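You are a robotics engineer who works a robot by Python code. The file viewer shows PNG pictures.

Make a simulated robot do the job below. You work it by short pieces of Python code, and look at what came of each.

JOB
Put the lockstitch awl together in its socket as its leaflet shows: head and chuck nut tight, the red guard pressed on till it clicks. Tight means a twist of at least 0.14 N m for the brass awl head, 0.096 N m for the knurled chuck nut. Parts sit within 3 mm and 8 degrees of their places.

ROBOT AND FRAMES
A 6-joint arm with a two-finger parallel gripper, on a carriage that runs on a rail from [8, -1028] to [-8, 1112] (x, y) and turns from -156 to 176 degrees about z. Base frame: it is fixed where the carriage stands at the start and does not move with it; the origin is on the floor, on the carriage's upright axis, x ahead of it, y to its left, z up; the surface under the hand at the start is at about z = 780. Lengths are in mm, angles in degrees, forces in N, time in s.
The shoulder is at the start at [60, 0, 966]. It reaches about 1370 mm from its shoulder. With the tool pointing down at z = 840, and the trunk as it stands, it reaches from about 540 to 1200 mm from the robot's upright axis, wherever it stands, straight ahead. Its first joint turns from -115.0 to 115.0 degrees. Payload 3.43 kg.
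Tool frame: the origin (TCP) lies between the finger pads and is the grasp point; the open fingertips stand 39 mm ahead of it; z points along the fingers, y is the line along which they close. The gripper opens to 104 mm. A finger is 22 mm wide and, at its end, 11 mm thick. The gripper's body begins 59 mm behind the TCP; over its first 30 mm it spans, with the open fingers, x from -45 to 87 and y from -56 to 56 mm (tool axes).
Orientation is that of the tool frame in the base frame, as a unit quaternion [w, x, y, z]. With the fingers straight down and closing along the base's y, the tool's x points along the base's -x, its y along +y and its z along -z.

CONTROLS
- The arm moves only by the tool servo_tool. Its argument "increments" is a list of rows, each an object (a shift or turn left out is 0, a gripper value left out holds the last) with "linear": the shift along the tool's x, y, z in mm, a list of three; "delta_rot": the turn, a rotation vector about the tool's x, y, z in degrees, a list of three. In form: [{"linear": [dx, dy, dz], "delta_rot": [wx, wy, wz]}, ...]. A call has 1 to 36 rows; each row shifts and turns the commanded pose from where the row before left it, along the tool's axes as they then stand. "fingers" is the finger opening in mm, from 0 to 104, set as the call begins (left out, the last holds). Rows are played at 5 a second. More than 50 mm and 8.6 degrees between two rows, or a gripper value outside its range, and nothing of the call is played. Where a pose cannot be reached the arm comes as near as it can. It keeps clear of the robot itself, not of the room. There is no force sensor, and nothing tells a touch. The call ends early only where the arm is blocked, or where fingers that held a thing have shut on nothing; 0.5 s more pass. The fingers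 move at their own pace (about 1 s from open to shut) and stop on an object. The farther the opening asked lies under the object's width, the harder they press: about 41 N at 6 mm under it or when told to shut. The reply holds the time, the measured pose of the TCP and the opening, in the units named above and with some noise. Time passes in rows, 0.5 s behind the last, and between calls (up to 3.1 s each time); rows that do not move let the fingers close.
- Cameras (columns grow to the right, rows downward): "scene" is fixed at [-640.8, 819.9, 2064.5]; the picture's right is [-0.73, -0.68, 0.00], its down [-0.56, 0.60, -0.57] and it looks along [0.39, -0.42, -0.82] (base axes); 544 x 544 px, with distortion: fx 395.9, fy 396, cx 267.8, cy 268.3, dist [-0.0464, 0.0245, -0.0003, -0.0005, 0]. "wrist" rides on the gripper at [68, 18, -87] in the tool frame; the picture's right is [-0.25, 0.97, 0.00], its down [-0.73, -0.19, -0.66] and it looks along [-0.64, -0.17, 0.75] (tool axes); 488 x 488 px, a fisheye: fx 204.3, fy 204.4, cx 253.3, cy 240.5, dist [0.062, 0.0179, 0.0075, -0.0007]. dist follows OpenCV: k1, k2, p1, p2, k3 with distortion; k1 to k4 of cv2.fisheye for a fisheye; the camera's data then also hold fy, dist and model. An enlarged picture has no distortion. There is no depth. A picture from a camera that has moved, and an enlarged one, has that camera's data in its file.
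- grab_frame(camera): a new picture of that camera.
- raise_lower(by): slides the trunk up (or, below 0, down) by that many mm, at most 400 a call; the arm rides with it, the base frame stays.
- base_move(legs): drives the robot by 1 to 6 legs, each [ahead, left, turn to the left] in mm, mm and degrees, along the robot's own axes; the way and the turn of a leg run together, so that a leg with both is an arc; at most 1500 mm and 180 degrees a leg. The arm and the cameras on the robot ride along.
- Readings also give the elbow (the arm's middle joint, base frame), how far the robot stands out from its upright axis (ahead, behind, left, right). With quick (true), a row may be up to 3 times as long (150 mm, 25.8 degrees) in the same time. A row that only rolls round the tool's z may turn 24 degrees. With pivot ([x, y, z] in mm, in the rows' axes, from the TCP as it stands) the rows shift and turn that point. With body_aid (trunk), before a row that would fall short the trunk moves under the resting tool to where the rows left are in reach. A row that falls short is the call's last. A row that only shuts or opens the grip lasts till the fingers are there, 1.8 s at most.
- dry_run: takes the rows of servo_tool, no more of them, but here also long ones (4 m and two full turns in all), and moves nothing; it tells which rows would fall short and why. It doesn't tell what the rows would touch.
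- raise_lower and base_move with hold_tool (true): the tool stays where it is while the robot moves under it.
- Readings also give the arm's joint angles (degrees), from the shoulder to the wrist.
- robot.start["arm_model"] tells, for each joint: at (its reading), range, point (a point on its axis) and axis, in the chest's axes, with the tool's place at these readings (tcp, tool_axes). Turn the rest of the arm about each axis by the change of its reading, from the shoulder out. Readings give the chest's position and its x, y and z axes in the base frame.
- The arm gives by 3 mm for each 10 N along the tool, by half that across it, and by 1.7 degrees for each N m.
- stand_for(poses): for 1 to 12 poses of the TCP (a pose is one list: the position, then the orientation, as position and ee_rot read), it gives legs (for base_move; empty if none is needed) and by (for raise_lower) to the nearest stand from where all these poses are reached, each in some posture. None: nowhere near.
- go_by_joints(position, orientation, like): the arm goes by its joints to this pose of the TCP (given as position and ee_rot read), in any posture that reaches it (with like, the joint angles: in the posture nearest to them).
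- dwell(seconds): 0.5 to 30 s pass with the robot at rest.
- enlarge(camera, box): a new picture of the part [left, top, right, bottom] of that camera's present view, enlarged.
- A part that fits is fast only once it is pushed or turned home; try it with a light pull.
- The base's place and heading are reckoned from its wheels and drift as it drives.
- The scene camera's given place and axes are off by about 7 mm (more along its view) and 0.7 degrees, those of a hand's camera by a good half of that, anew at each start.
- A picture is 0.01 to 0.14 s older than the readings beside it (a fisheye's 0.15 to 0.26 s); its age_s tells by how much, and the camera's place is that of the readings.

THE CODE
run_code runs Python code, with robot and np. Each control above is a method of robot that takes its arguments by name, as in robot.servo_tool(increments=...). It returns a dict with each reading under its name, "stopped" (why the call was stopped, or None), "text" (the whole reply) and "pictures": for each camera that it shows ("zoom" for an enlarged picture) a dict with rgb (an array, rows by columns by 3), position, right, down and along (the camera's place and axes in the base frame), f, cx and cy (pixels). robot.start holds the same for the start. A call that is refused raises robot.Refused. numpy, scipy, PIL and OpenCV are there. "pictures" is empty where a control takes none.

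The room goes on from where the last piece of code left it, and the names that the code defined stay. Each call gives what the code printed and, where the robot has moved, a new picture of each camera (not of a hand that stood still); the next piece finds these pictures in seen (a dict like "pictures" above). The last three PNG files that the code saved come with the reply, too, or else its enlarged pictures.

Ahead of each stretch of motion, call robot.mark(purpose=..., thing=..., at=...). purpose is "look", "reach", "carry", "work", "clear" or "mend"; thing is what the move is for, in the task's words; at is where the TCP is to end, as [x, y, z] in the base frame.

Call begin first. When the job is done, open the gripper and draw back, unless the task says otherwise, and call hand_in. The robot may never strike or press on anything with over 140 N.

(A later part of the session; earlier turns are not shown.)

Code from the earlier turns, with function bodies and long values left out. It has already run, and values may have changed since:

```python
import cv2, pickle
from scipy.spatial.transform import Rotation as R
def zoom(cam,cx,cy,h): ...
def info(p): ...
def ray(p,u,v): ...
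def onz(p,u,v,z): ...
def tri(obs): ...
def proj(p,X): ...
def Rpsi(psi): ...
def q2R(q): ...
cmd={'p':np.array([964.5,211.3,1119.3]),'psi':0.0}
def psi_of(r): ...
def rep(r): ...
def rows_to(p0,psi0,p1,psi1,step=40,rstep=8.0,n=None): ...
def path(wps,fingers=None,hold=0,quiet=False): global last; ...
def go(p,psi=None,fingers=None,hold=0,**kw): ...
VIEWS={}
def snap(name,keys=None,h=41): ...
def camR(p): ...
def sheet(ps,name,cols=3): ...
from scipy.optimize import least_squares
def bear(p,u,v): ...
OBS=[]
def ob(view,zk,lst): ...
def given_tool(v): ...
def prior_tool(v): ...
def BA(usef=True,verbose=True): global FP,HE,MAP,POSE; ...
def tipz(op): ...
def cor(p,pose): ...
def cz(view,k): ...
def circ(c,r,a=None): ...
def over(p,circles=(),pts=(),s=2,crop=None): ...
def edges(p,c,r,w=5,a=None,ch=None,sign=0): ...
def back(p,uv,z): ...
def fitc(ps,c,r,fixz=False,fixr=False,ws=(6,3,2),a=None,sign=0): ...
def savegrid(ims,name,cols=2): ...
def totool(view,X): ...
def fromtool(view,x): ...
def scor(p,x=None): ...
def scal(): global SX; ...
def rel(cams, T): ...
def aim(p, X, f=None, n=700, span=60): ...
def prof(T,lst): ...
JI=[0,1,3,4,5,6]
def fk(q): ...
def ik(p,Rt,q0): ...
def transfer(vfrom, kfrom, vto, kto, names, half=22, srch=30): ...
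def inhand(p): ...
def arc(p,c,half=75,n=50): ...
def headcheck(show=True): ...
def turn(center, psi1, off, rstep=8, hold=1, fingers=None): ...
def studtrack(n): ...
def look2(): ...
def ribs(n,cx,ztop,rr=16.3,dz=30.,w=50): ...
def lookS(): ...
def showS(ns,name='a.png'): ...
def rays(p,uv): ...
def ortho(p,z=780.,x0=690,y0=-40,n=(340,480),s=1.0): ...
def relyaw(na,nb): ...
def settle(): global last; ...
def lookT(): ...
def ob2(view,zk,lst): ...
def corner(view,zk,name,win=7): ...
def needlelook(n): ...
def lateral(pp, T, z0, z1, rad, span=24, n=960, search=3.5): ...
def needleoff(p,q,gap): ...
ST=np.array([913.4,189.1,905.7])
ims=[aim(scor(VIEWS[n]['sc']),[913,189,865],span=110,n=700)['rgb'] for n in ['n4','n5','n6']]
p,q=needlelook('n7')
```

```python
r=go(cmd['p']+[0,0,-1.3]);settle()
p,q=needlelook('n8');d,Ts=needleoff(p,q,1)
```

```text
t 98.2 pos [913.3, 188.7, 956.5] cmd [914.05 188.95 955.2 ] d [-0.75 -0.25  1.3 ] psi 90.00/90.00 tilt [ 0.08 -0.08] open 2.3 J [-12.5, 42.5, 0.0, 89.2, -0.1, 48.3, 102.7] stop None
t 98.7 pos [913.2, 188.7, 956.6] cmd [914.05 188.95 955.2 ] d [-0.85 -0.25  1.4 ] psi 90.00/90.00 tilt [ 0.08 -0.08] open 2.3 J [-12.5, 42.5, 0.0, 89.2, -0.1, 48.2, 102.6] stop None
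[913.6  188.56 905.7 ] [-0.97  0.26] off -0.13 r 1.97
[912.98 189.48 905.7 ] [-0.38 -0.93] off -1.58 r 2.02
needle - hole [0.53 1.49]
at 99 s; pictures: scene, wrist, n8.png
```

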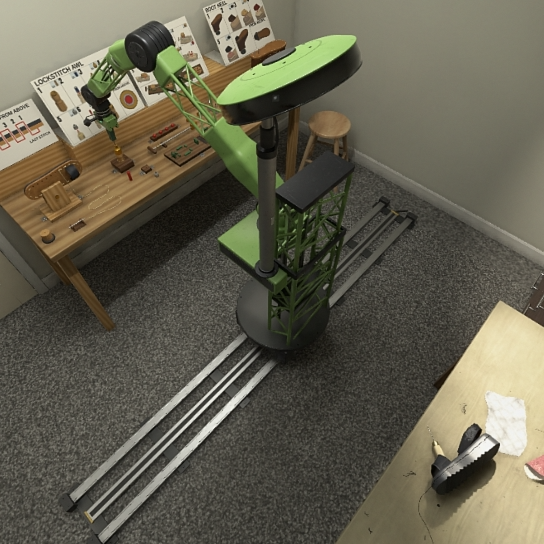

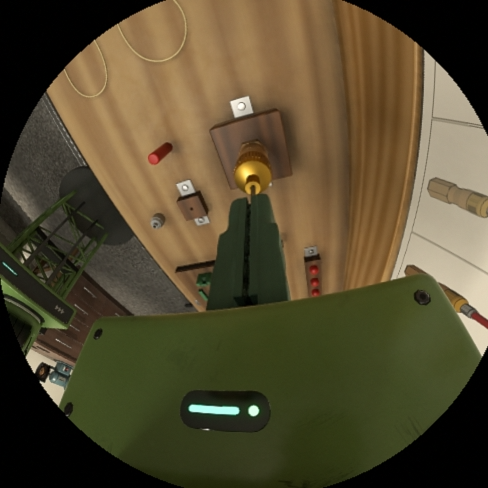

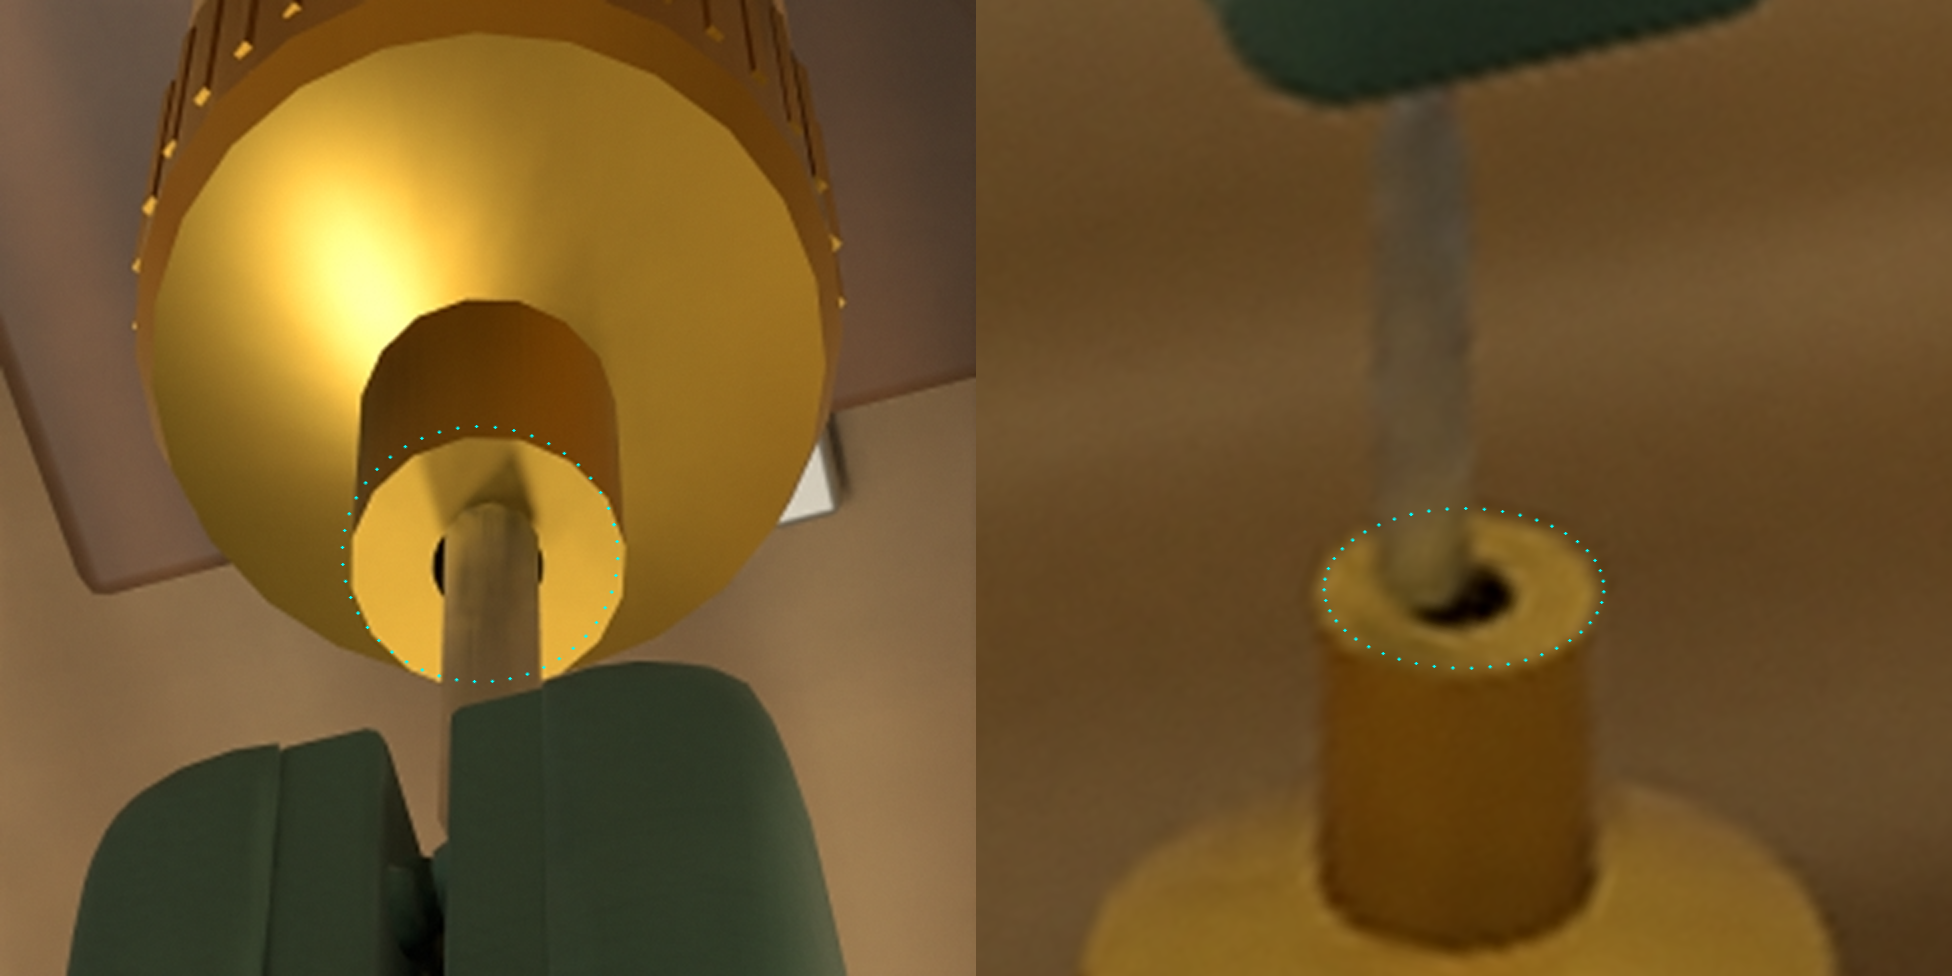

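```python
np.set_printoptions(precision=3,suppress=True,linewidth=200)
ob('n4','sA',[('pA1',192,231.5),('pA2',287,198.5),('sA',249.5,265.5)])
ob('n4','needle',[('n1',656,191),('n2',727,314.5),('n3',858,284),('n4',795,156.5)])
ob('n4','nut',[('nut',1242.5,258)]);ob('n4','guard',[('guard',1747,269)])
for n in ['n5','n7','n8']:
    transfer('n4','sA',n,'sA',['pA1','pA2','sA']);transfer('n4','needle',n,'needle',['n1','n2','n3','n4']);transfer('n4','nut',n,'nut',['nut']);transfer('n4','guard',n,'guard',['guard'],half=40)
for n in ['n4','n5','n7','n8']:
    pp=cz(n,'c');T=fitc([pp],ST,5.74,fixz=True,fixr=True,ws=(15,6,3),a=arc(pp,ST,135,90))[0][:3];OBS.append((n,'stud',bear(pp,*proj(pp,T))))
BA(verbose=False);print(MAP['stud'])
def locate(n):
    P0,R0_=prior_tool(VIEWS[n]);oo=[o for o in OBS if o[0]==n];X=np.array([MAP[o[1]] for o in oo]);D=np.array([o[2] for o in oo])
    def f(x):
        Rt=R.from_rotvec(x[3:],degrees=True)*R0_;q=HE[1].inv().apply(Rt.inv().apply(X-P0-x[:3])-HE[0]);return (q/np.linalg.norm(q,axis=1)[:,None]-D).ravel()
    x=least_squares(f,np.zeros(6)).x;return P0+x[:3],R.from_rotvec(x[3:],degrees=True)*R0_
for n in ['n4','n5','n7','n8']:
    P,Rt=locate(n);v=VIEWS[n];q0=np.array(v['read']['joint angles'])[JI]
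    print(n,P,(Rt*Rpsi(90).inv()).as_rotvec(degrees=True),'q',ik(P,Rt,q0),'qcmd',ik(v['cmd'][0],Rpsi(90),q0),'given',given_tool(v)[0])
try:
    print(robot.dry_run(increments=[{'linear':[0,0,0]}])['text'])
    print(robot.dry_run(increments=[{'linear':[-1.5,-0.5,0]}])['text'])
except Exception as e: print(e)
```

```text
[('pA1', 1.0), ('pA2', 1.0), ('sA', 0.96)]
[('n1', 1.0), ('n2', 0.99), ('n3', 0.99), ('n4', 0.99)]
[('nut', 0.98)]
[('guard', 0.99)]
[('pA1', 1.0), ('pA2', 1.0), ('sA', 0.97)]
[('n1', 1.0), ('n2', 0.99), ('n3', 0.99), ('n4', 0.99)]
[('nut', 0.98)]
[('guard', 1.0)]
[('pA1', 1.0), ('pA2', 0.99), ('sA', 0.97)]
[('n1', 1.0), ('n2', 0.99), ('n3', 0.99), ('n4', 0.99)]
[('nut', 0.99)]
[('guard', 0.99)]
cost 59.46094655311366 he [-0.505 -0.101 -1.833  0.073  0.025  0.068 10.392  0.907 39.093  0.358] sd [0.254 0.196 0.779 0.058 0.059 0.091 0.09  0.101 0.686 0.008]
[913.922 190.551 909.334]
n4 [913.225 186.921 965.546] [-0.088 -0.051 -0.056] q [-12.385  42.037  89.119  -0.133  48.808 102.524] qcmd [-12.469  42.228  89.064  -0.004  48.703 102.466] given [912.888 187.044 964.825]
n5 [913.173 188.531 959.394] [-0.052 -0.059 -0.077] q [-12.481  42.356  89.317  -0.089  48.275 102.612] qcmd [-12.527  42.572  89.254  -0.004  48.168 102.525] given [914.445 188.539 959.718]
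n7 [913.166 188.62  959.573] [-0.086 -0.078 -0.064] q [-12.496  42.345  89.315  -0.138  48.277 102.647] qcmd [-12.48   42.575  89.247  -0.004  48.172 102.477] given [914.445 188.439 959.718]
n8 [913.865 189.337 958.6  ] [-0.098 -0.091 -0.048] q [-12.536  42.448  89.224  -0.159  48.256 102.685] qcmd [-12.48   42.64   89.295  -0.004  48.059 102.477] given [914.562 188.517 958.573]
every row is in reach
every row is in reach
at 99 s; pictures: scene, wrist
```

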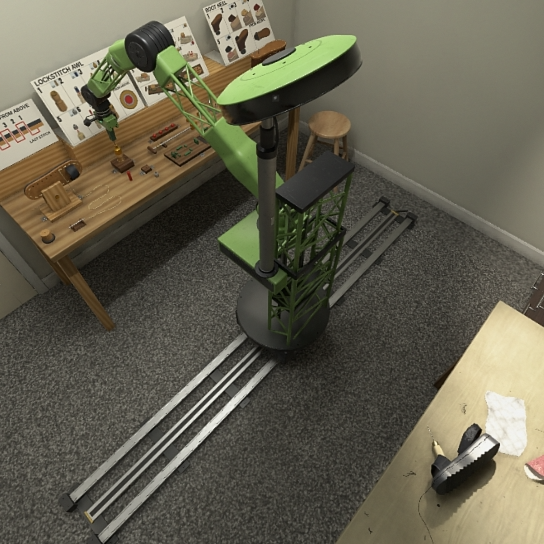

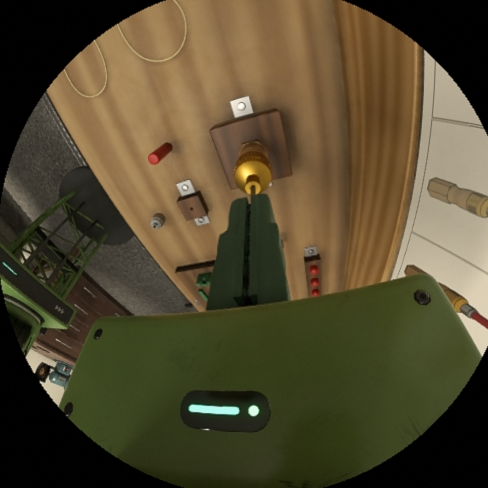

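```python
np.set_printoptions(precision=2,suppress=True,linewidth=200)
OBS[:]=[o for o in OBS if o[1]!='stud' and o[0] not in('n7',)]
r=go(cmd['p']+[-0.4,-1.2,0.3]);settle()
p,q=needlelook('n9');d,Ts=needleoff(p,q,1.3)
```

```text
t 99.1 pos [913.0, 188.7, 957.8] cmd [913.65 187.75 955.5 ] d [-0.65  0.95  2.3 ] psi 90.00/90.00 tilt [0. 0.] open 2.3 J [-12.5, 42.4, 0.0, 89.4, -0.1, 48.2, 102.6] stop None
t 99.6 pos [913.1, 188.8, 957.7] cmd [913.65 187.75 955.5 ] d [-0.55  1.05  2.2 ] psi 90.00/90.00 tilt [ 0.08 -0.08] open 2.3 J [-12.5, 42.4, 0.0, 89.4, -0.1, 48.2, 102.6] stop None
[913.56 189.51 905.7 ] [-0.97  0.25] off 0.39 r 1.95
[912.93 189.5  905.7 ] [-0.38 -0.93] off -0.68 r 2.06
needle - hole [-0.19  0.81]
at 100 s; pictures: scene, wrist, n9.png
```

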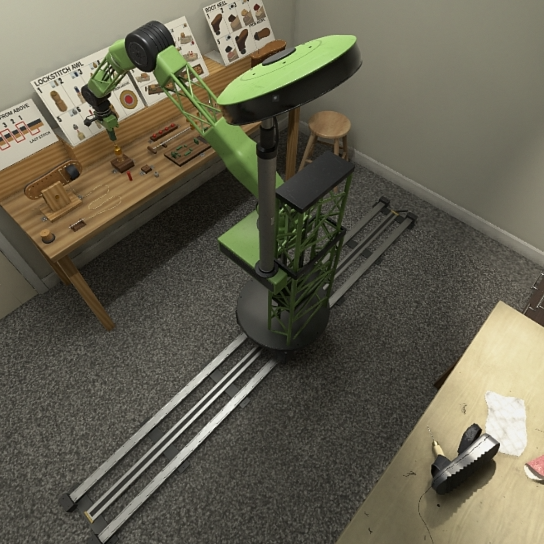

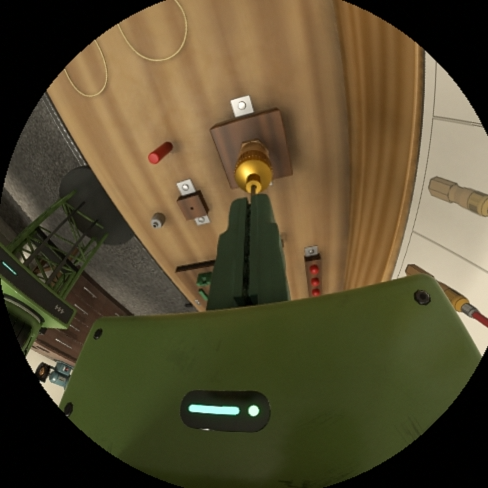

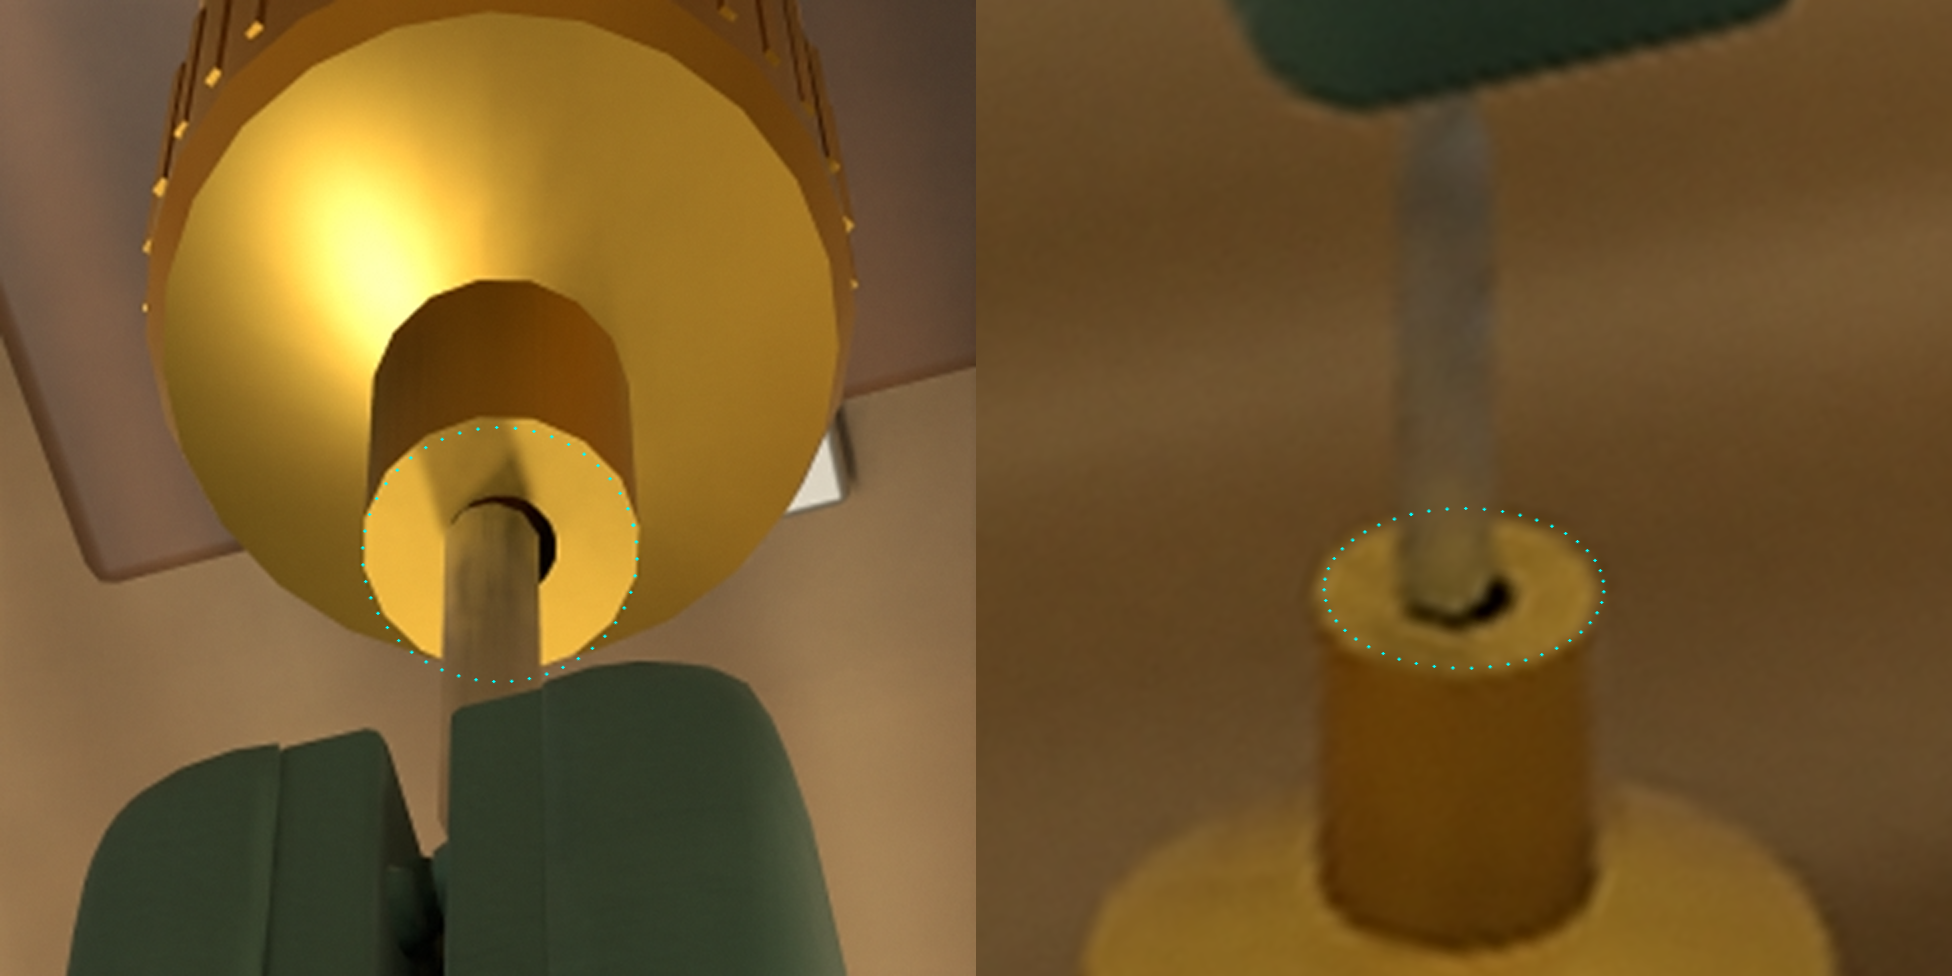

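```python
r=go(cmd['p']+[0.2,-1.15,-1.6]);settle()
p,q=needlelook('n10');d,Ts=needleoff(p,q,0.5)
```

```text
t 100.0 pos [914.4, 187.3, 956.5] cmd [913.85 186.6  953.9 ] d [0.55 0.7  2.6 ] psi 90.00/90.00 tilt [0. 0.] open 2.3 J [-12.4, 42.4, 0.0, 89.5, 0.0, 48.0, 102.5] stop None
t 100.5 pos [914.3, 187.4, 956.6] cmd [913.85 186.6  953.9 ] d [0.45 0.8  2.7 ] psi 90.00/90.00 tilt [0. 0.] open 2.3 J [-12.4, 42.4, 0.0, 89.5, -0.1, 48.0, 102.5] stop None
[913.15 188.78 905.7 ] [-0.97  0.26] off 0.07 r 1.93
[912.89 189.27 905.7 ] [-0.38 -0.93] off 0.43 r 2.09
needle - hole [-0.18 -0.39]
at 101 s; pictures: scene, wrist, n10.png
```

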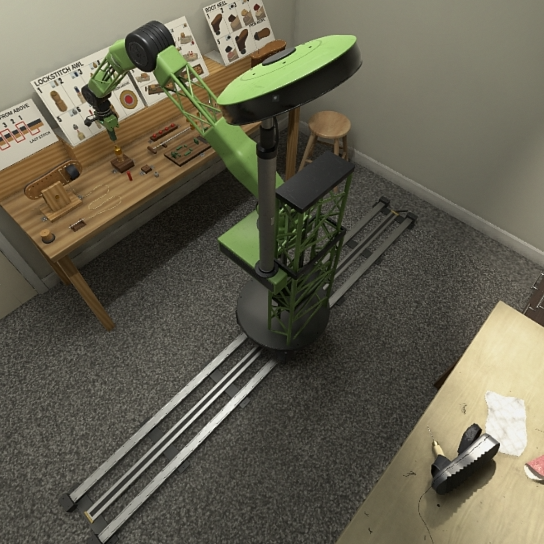

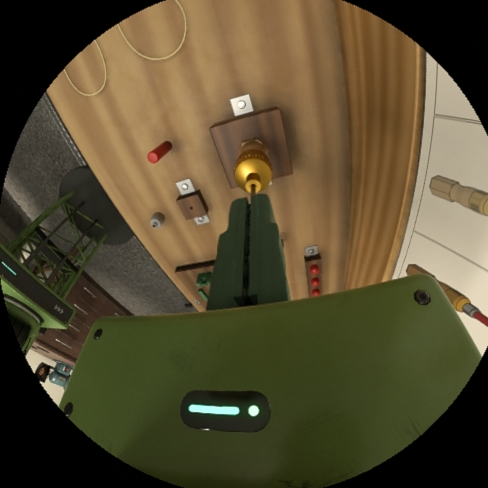

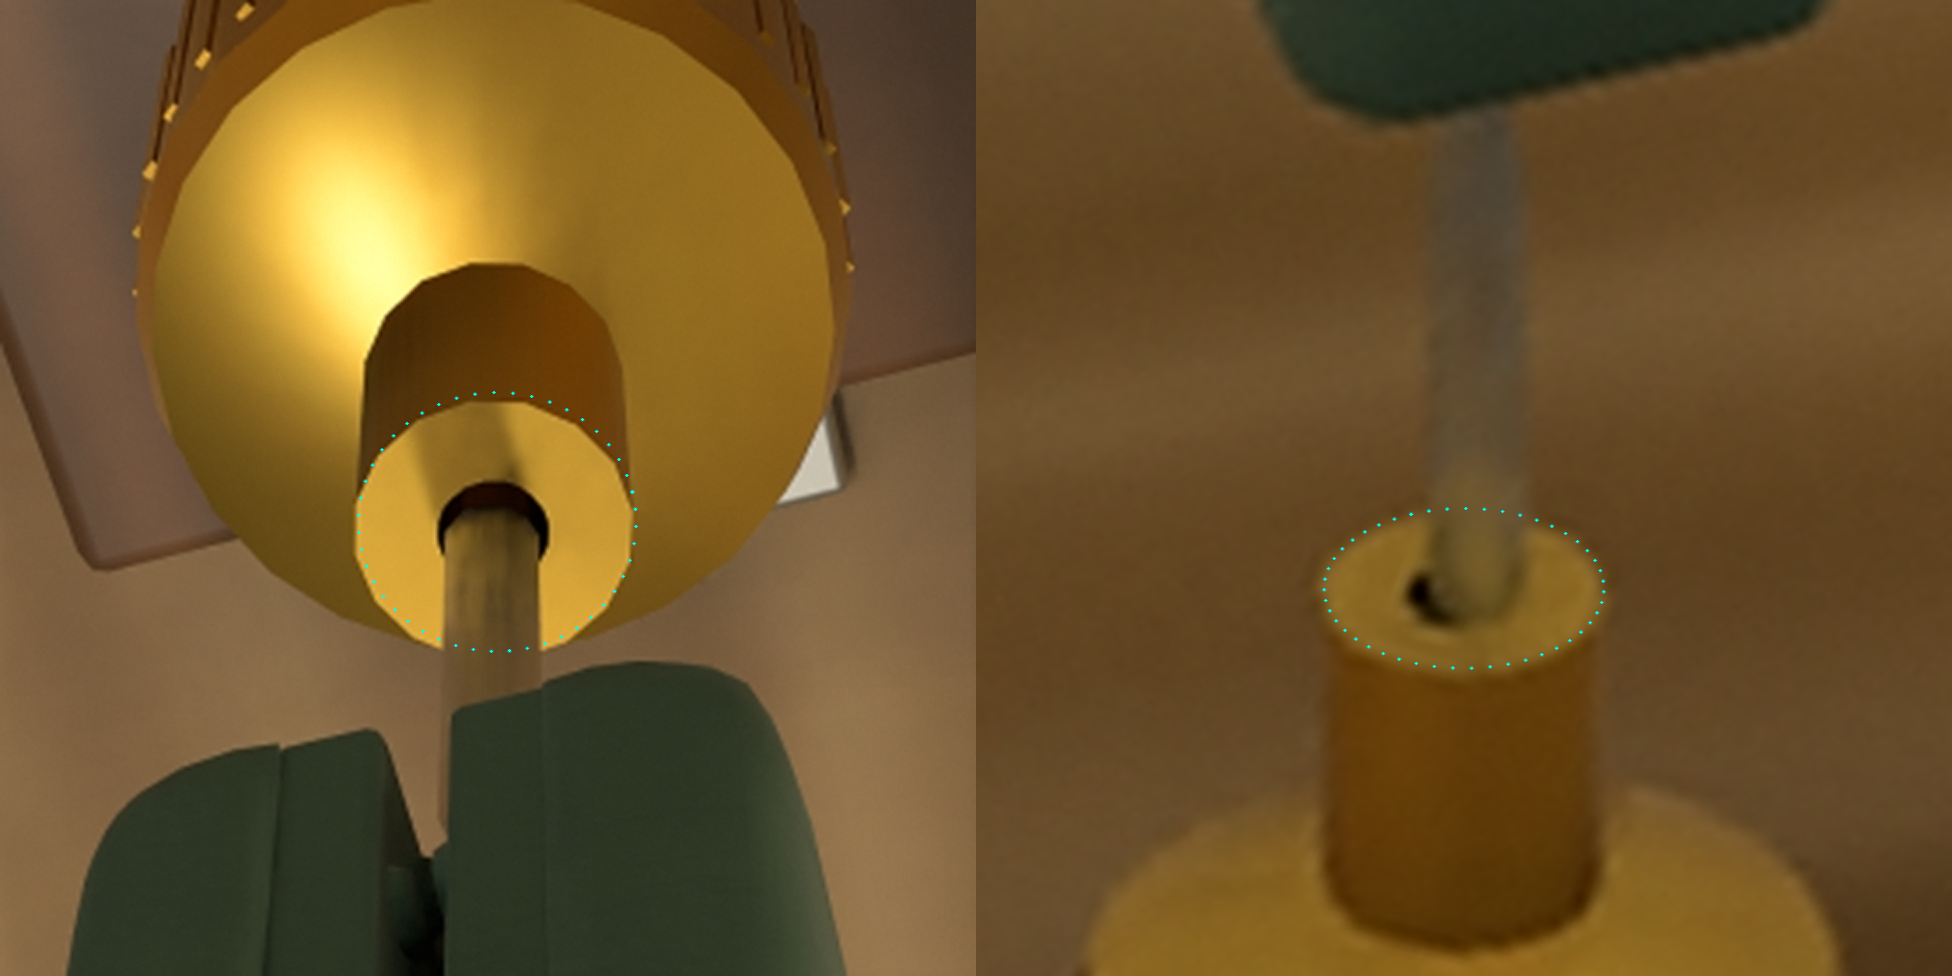

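```python
r=go(cmd['p']+[0.15,0.55,-2.2]);settle()
p,q=needlelook('n11');d,Ts=needleoff(p,q,0.5)
```

```text
t 101.2 pos [913.9, 188.2, 953.7] cmd [914.   187.15 951.7 ] d [-0.1   1.05  2.  ] psi 90.00/90.00 tilt [ 0.08 -0.08] open 2.3 J [-12.4, 42.6, 0.0, 89.4, -0.1, 47.9, 102.6] stop None
t 101.7 pos [913.8, 188.2, 954.0] cmd [914.   187.15 951.7 ] d [-0.2   1.05  2.3 ] psi 90.00/90.00 tilt [ 0.08 -0.08] open 2.3 J [-12.4, 42.6, 0.0, 89.4, -0.1, 47.9, 102.6] stop None
[913.68 189.05 905.7 ] [-0.97  0.26] off -0.34 r 1.96
[912.95 189.53 905.7 ] [-0.38 -0.93] off -0.24 r 2.04
needle - hole [0.38 0.1 ]
at 102 s; pictures: scene, wrist, n11.png
```

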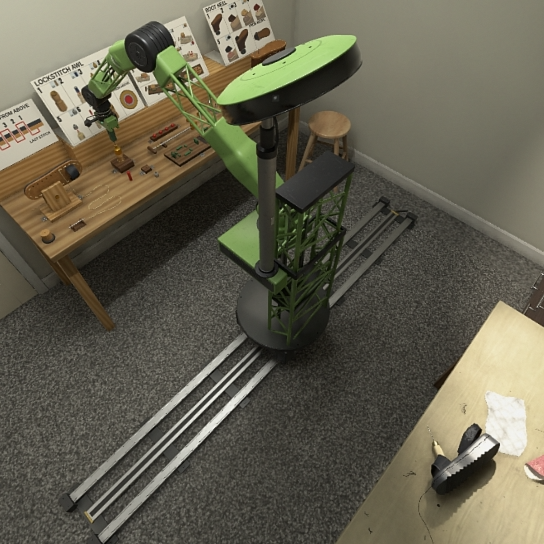

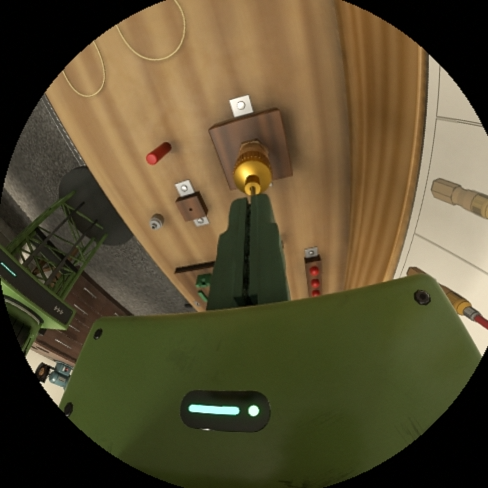

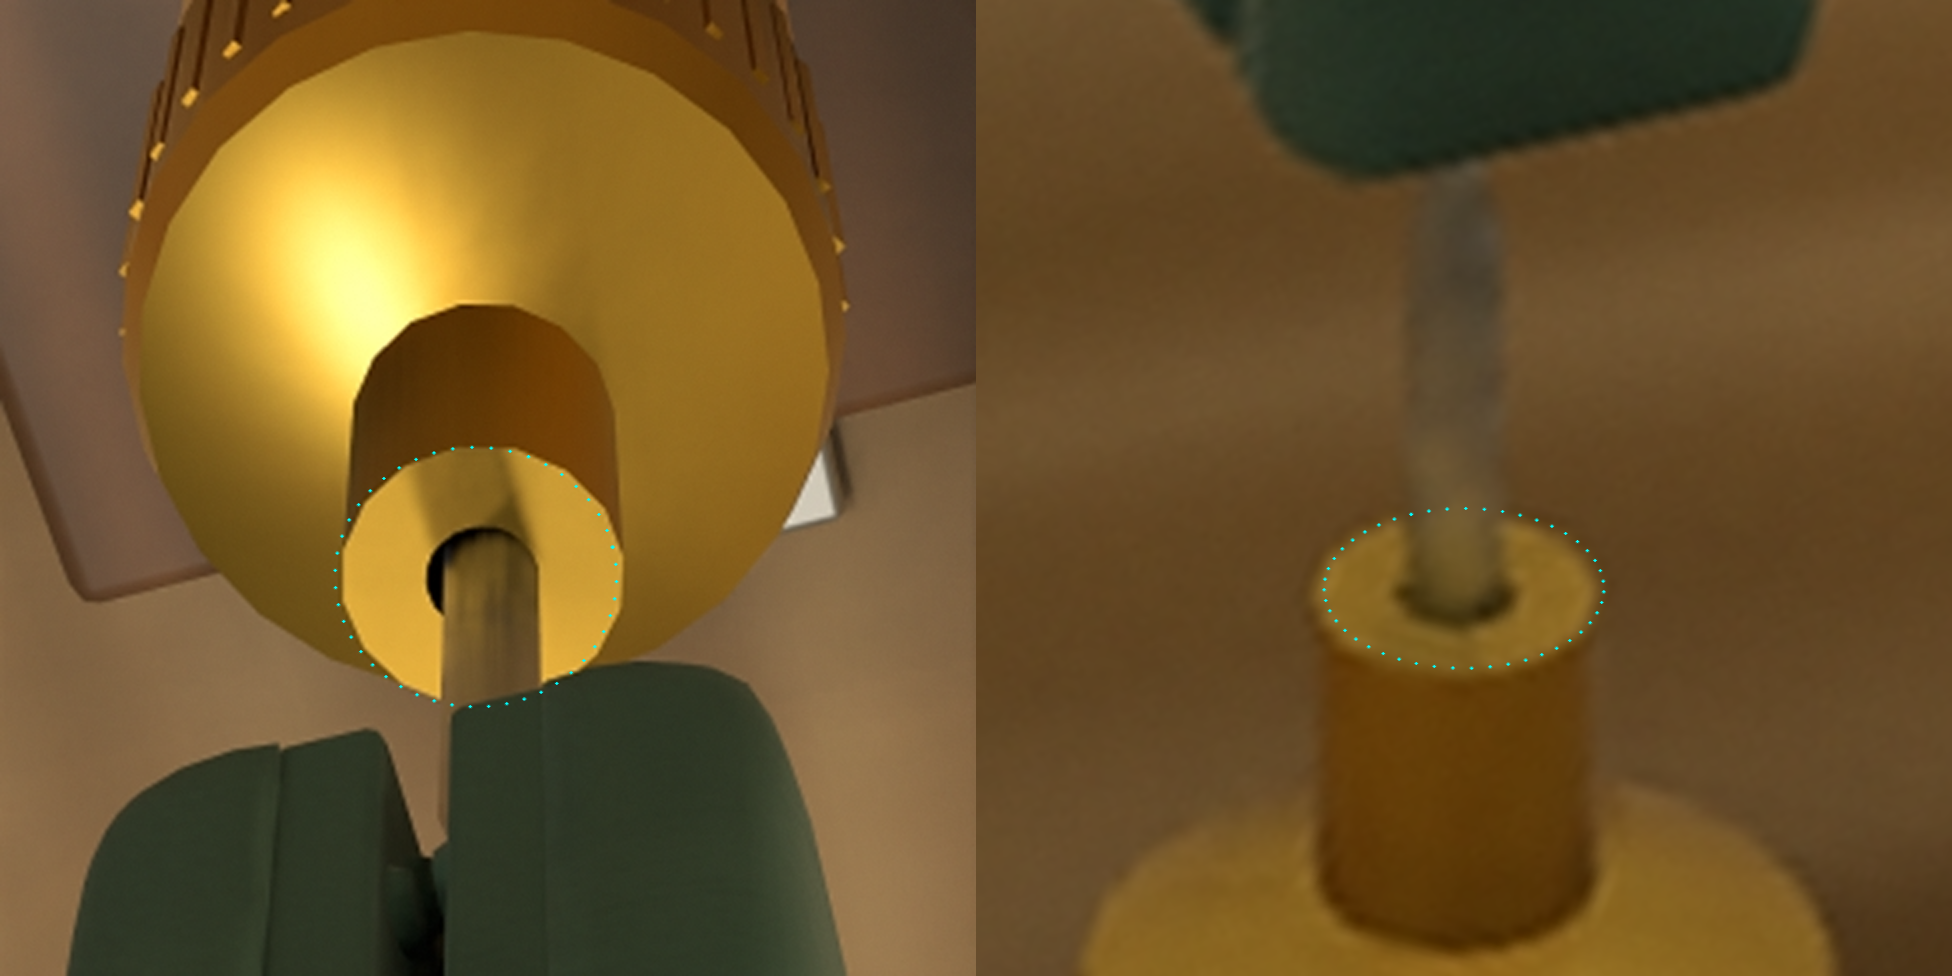

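```python
r=go(cmd['p']+[-0.3,0,-11],step=4)
if r['position'][2]-cmd['p'][2]<4.2:
    r=go(cmd['p']+[0,0,-3],step=3)
settle()
p,q=needlelook('n12');print(prior_tool(VIEWS['n12'])[0])
```

```text
t 102.5 pos [914.0, 187.4, 944.8] cmd [913.7  187.15 940.7 ] d [0.3  0.25 4.1 ] psi 90.00/90.00 tilt [0. 0.] open 2.3 J [-12.4, 43.1, 0.0, 89.8, -0.1, 47.0, 102.5] stop None
t 103.0 pos [914.0, 187.1, 943.7] cmd [913.7  187.15 937.7 ] d [ 0.3  -0.05  6.  ] psi 89.92/90.00 tilt [-0.08  0.08] open 2.3 J [-12.4, 43.3, 0.0, 89.6, 0.0, 47.2, 102.4] stop None
t 103.5 pos [914.0, 187.1, 943.7] cmd [913.7  187.15 937.7 ] d [ 0.3  -0.05  6.  ] psi 89.92/90.00 tilt [-0.08  0.08] open 2.3 J [-12.4, 43.2, 0.0, 89.6, 0.0, 47.2, 102.5] stop None
[913.94 187.75 944.49]
at 104 s; pictures: scene, wrist, n12.png
```

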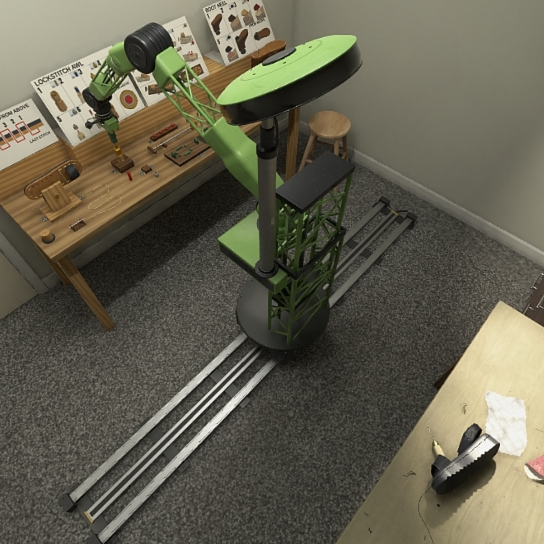

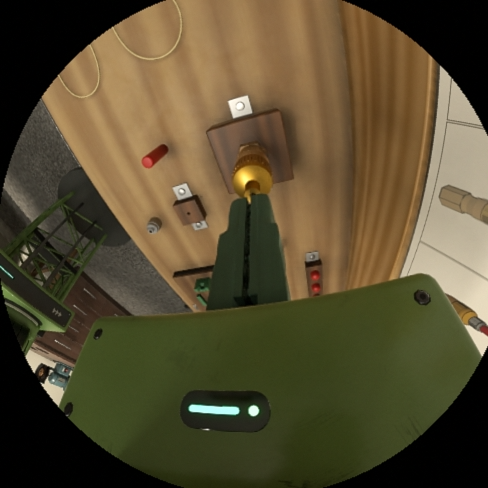

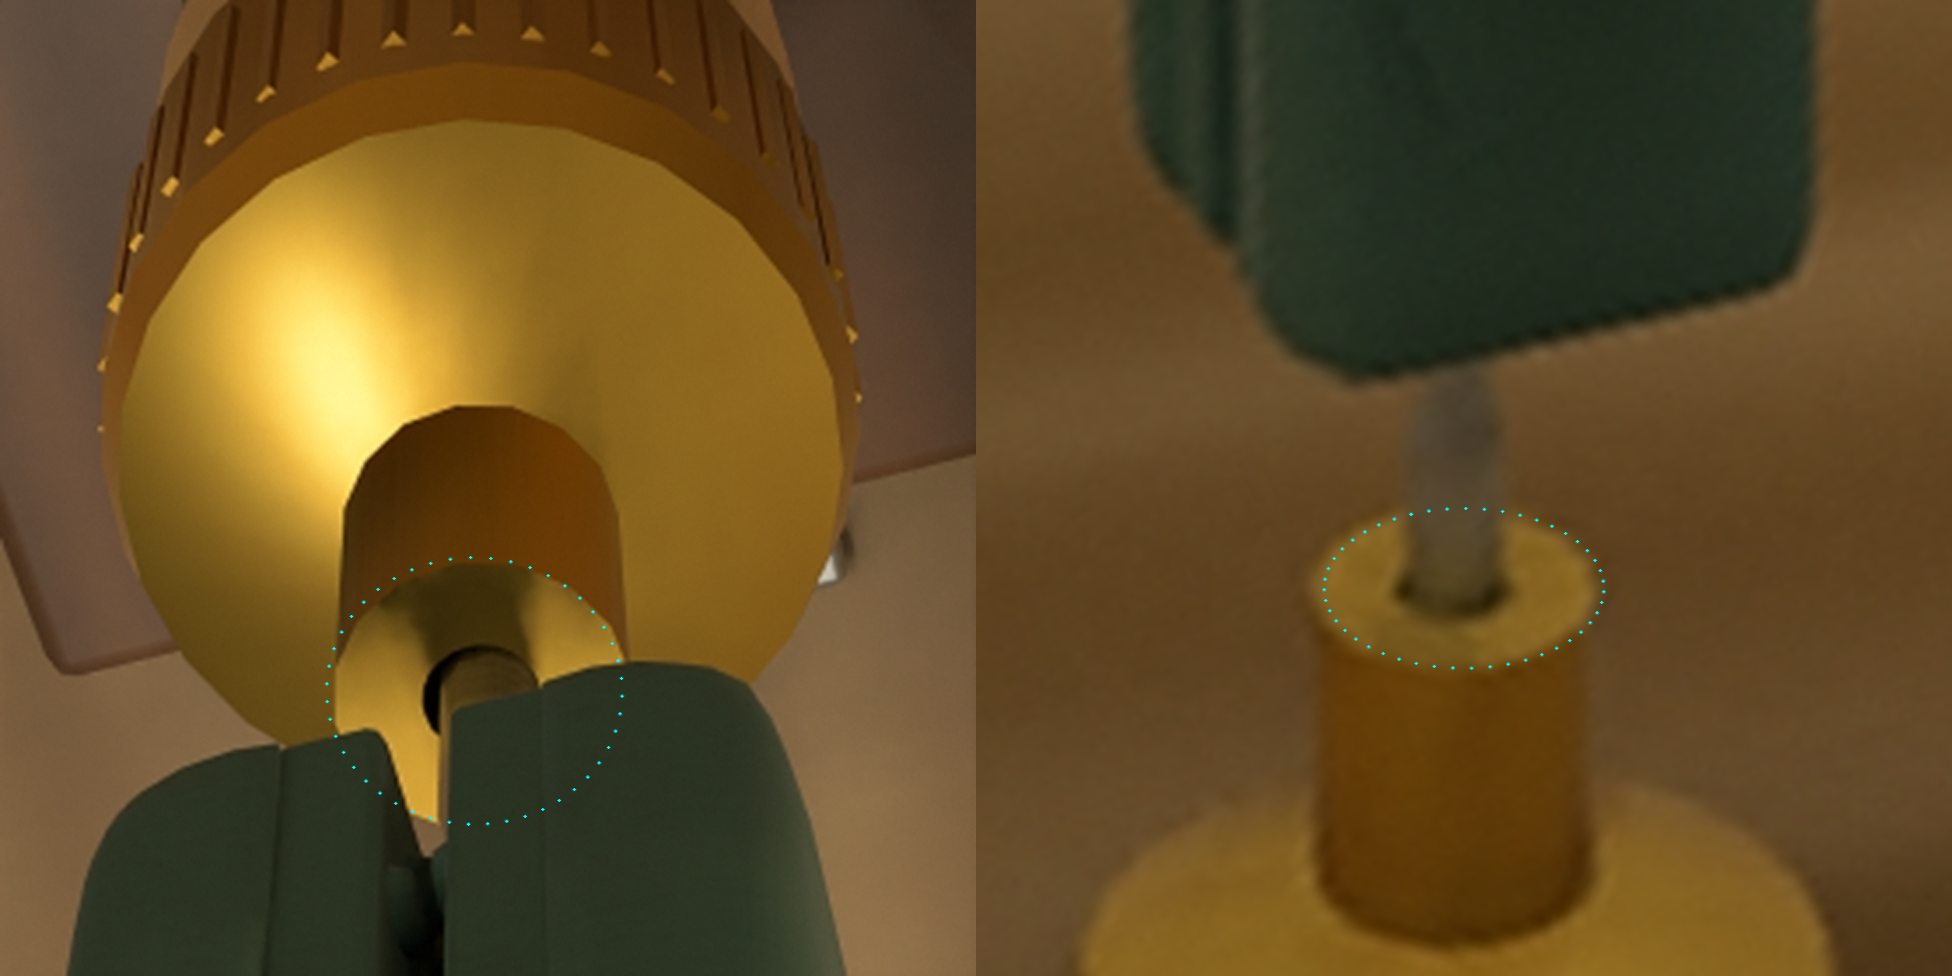

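```python
robot.mark(purpose='clear',thing='needle',at=[914,188,988])
r=go(cmd['p']+[-0.3,0,3.3])
r=go(cmd['p'],fingers=16)
v=snap('n13',[],h=36);v['z']['c']=zoom('wrist',253,210,41);v['sc']=zoom('scene',116,144,6)
robot.mark(purpose='reach',thing='knurled chuck nut',at=[734,120,809])
c0=cmd['p'].copy()
r=path([(c0+[0,0,46],90,{'step':23}),([880,175,992],66),([770,133,925],-10),([734,119.7,875],-45),([734,119.7,840],-45,{'step':18})],fingers=31);settle()
v=snap('u1',['needle','nut','guard'],h=36);v['sc']=zoom('scene',116,144,6)
print(prior_tool(v)[0],list(v['z']))
savegrid([over(cz('u1',k),[],list(MAP.values()),s=1) for k in v['z']],'u1.png',3)
savegrid([over(cz('n13','c'),[(ST,5.74)],[ST+[0,0,47]]),over(aim(scor(v['sc']),ST+[0,0,15],span=80,n=976),[(ST,5.74)],[ST+[0,0,47]],s=1)],'u1b.png')
```

```text
t 103.9 pos [913.6, 187.1, 943.8] cmd [913.4  187.15 941.  ] d [ 0.2  -0.05  2.8 ] psi 90.00/90.00 tilt [0. 0.] open 2.3 J [-12.4, 43.2, 0.0, 89.7, -0.1, 47.1, 102.5] stop None
t 104.5 pos [913.7, 187.1, 943.7] cmd [913.4  187.15 941.  ] d [ 0.3  -0.05  2.7 ] psi 90.00/90.00 tilt [0. 0.] open 15.9 J [-12.4, 43.2, 0.0, 89.7, -0.1, 47.1, 102.5] stop None
t 109.5 pos [732.5, 120.1, 842.3] cmd [734.  119.7 840. ] d [-1.5  0.4  2.3] psi -45.03/-45.00 tilt [ 0.04 -0.11] open 30.5 J [-10.1, 39.5, 0.0, 119.5, -0.2, 21.0, -34.7] stop None
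t 110.0 pos [732.7, 120.1, 841.9] cmd [734.  119.7 840. ] d [-1.3  0.4  1.9] psi -44.92/-45.00 tilt [ 0.04 -0.11] open 30.5 J [-10.1, 39.5, 0.0, 119.5, -0.1, 21.0, -34.6] stop None
[732.65 120.63 841.69] ['needle', 'nut', 'guard']
at 110 s; pictures: scene, wrist, u1.png, u1b.png
```

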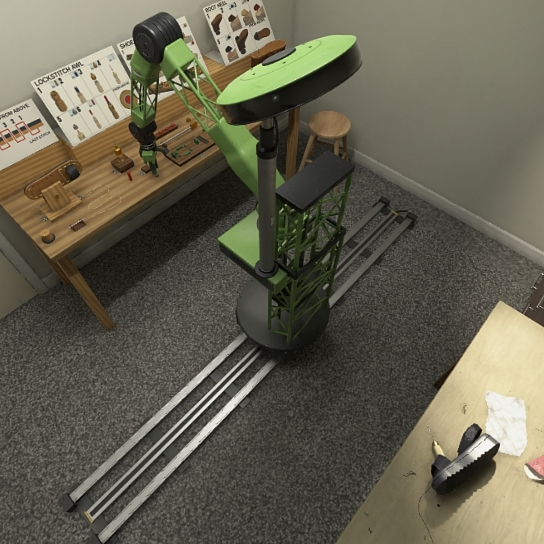

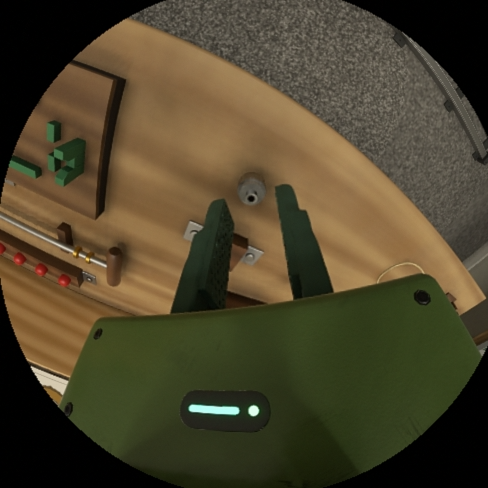

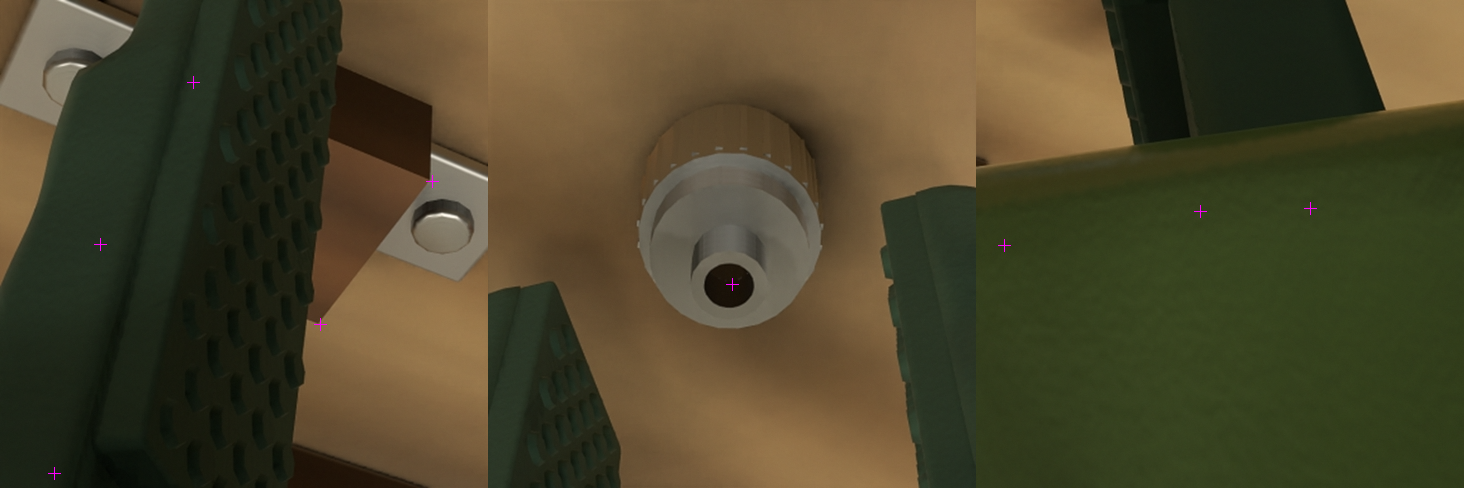

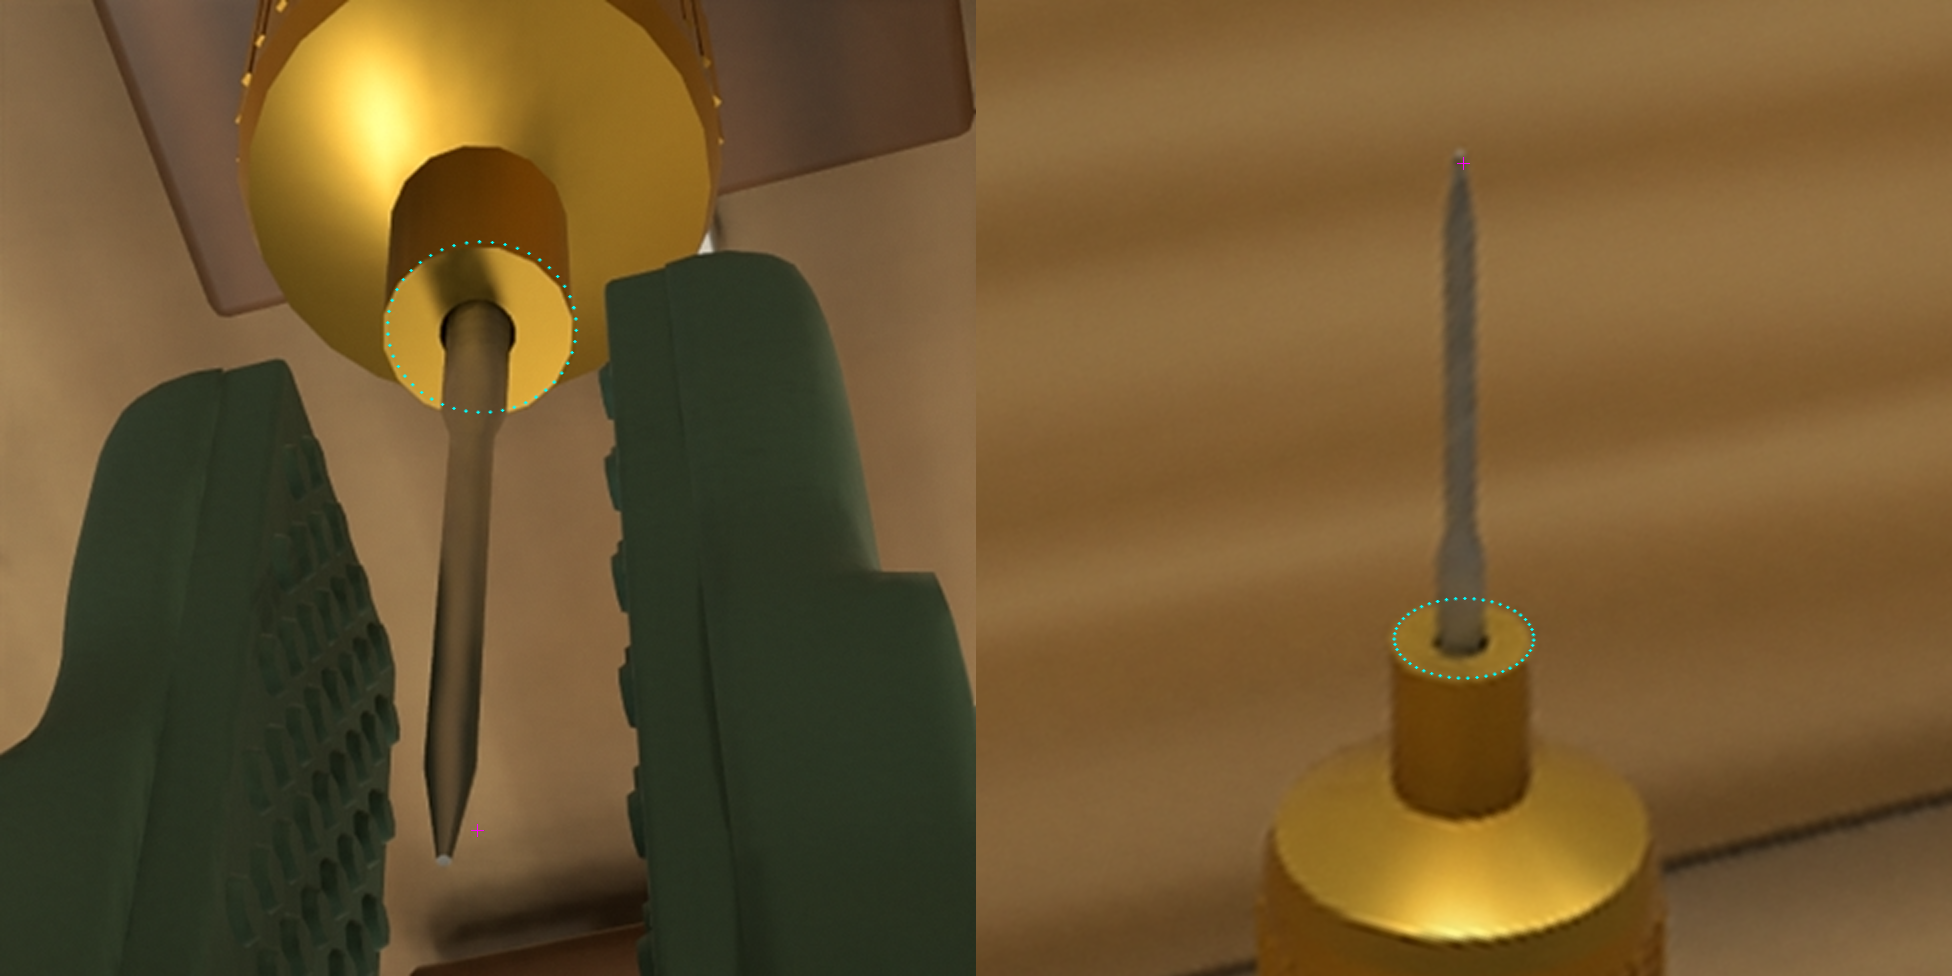

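```python
p=cz('u1','nut');a1=fitc([p],MAP['nut'],2.67,fixz=True,sign=1,ws=(10,5,3));print(a1,totool('u1',a1[0][:3]),MAP['nut'])
dxy=a1[0][:2]-prior_tool(VIEWS['u1'])[0][:2];print(dxy)
r=go(cmd['p']+[dxy[0],dxy[1],-32.7],step=12);settle()
v=snap('u2',['nut'],h=41);v['sc']=zoom('scene',155,178,6)
p=cz('u2','nut');a1=fitc([p],MAP['nut'],2.67,fixz=True,sign=1,ws=(15,6,3));print(a1,totool('u2',a1[0][:3]),prior_tool(v)[0])
savegrid([over(p,prof(a1[0][:3],[(0,4.1),(6,8.8),(10,10.3),(24,10.3)])),aim(scor(v['sc']),MAP['nut']-[0,0,10],span=70,n=976)['rgb']],'u2.png')
```

```text
(array([734.14, 119.85, 804.33,   2.71]), 0.0023414127749847857) [-0.53 -1.57 37.36] [733.81 120.13 804.33]
[ 1.49 -0.78]
t 110.9 pos [734.3, 118.4, 808.3] cmd [735.49 118.92 807.3 ] d [-1.19 -0.52  1.  ] psi -44.92/-45.00 tilt [ 0.04 -0.11] open 30.5 J [-10.0, 42.2, 0.0, 119.8, -0.2, 18.0, -34.8] stop None
t 111.4 pos [734.2, 118.4, 808.6] cmd [735.49 118.92 807.3 ] d [-1.29 -0.52  1.3 ] psi -44.92/-45.00 tilt [ 0.04 -0.11] open 30.5 J [-10.0, 42.1, 0.0, 119.8, -0.2, 18.0, -34.8] stop None
(array([734.06, 119.25, 804.33,   2.7 ]), 0.0011622620041147336) [-0.55  0.63  4.73] [734.11 118.42 809.06]
at 111 s; pictures: scene, wrist, u2.png
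```

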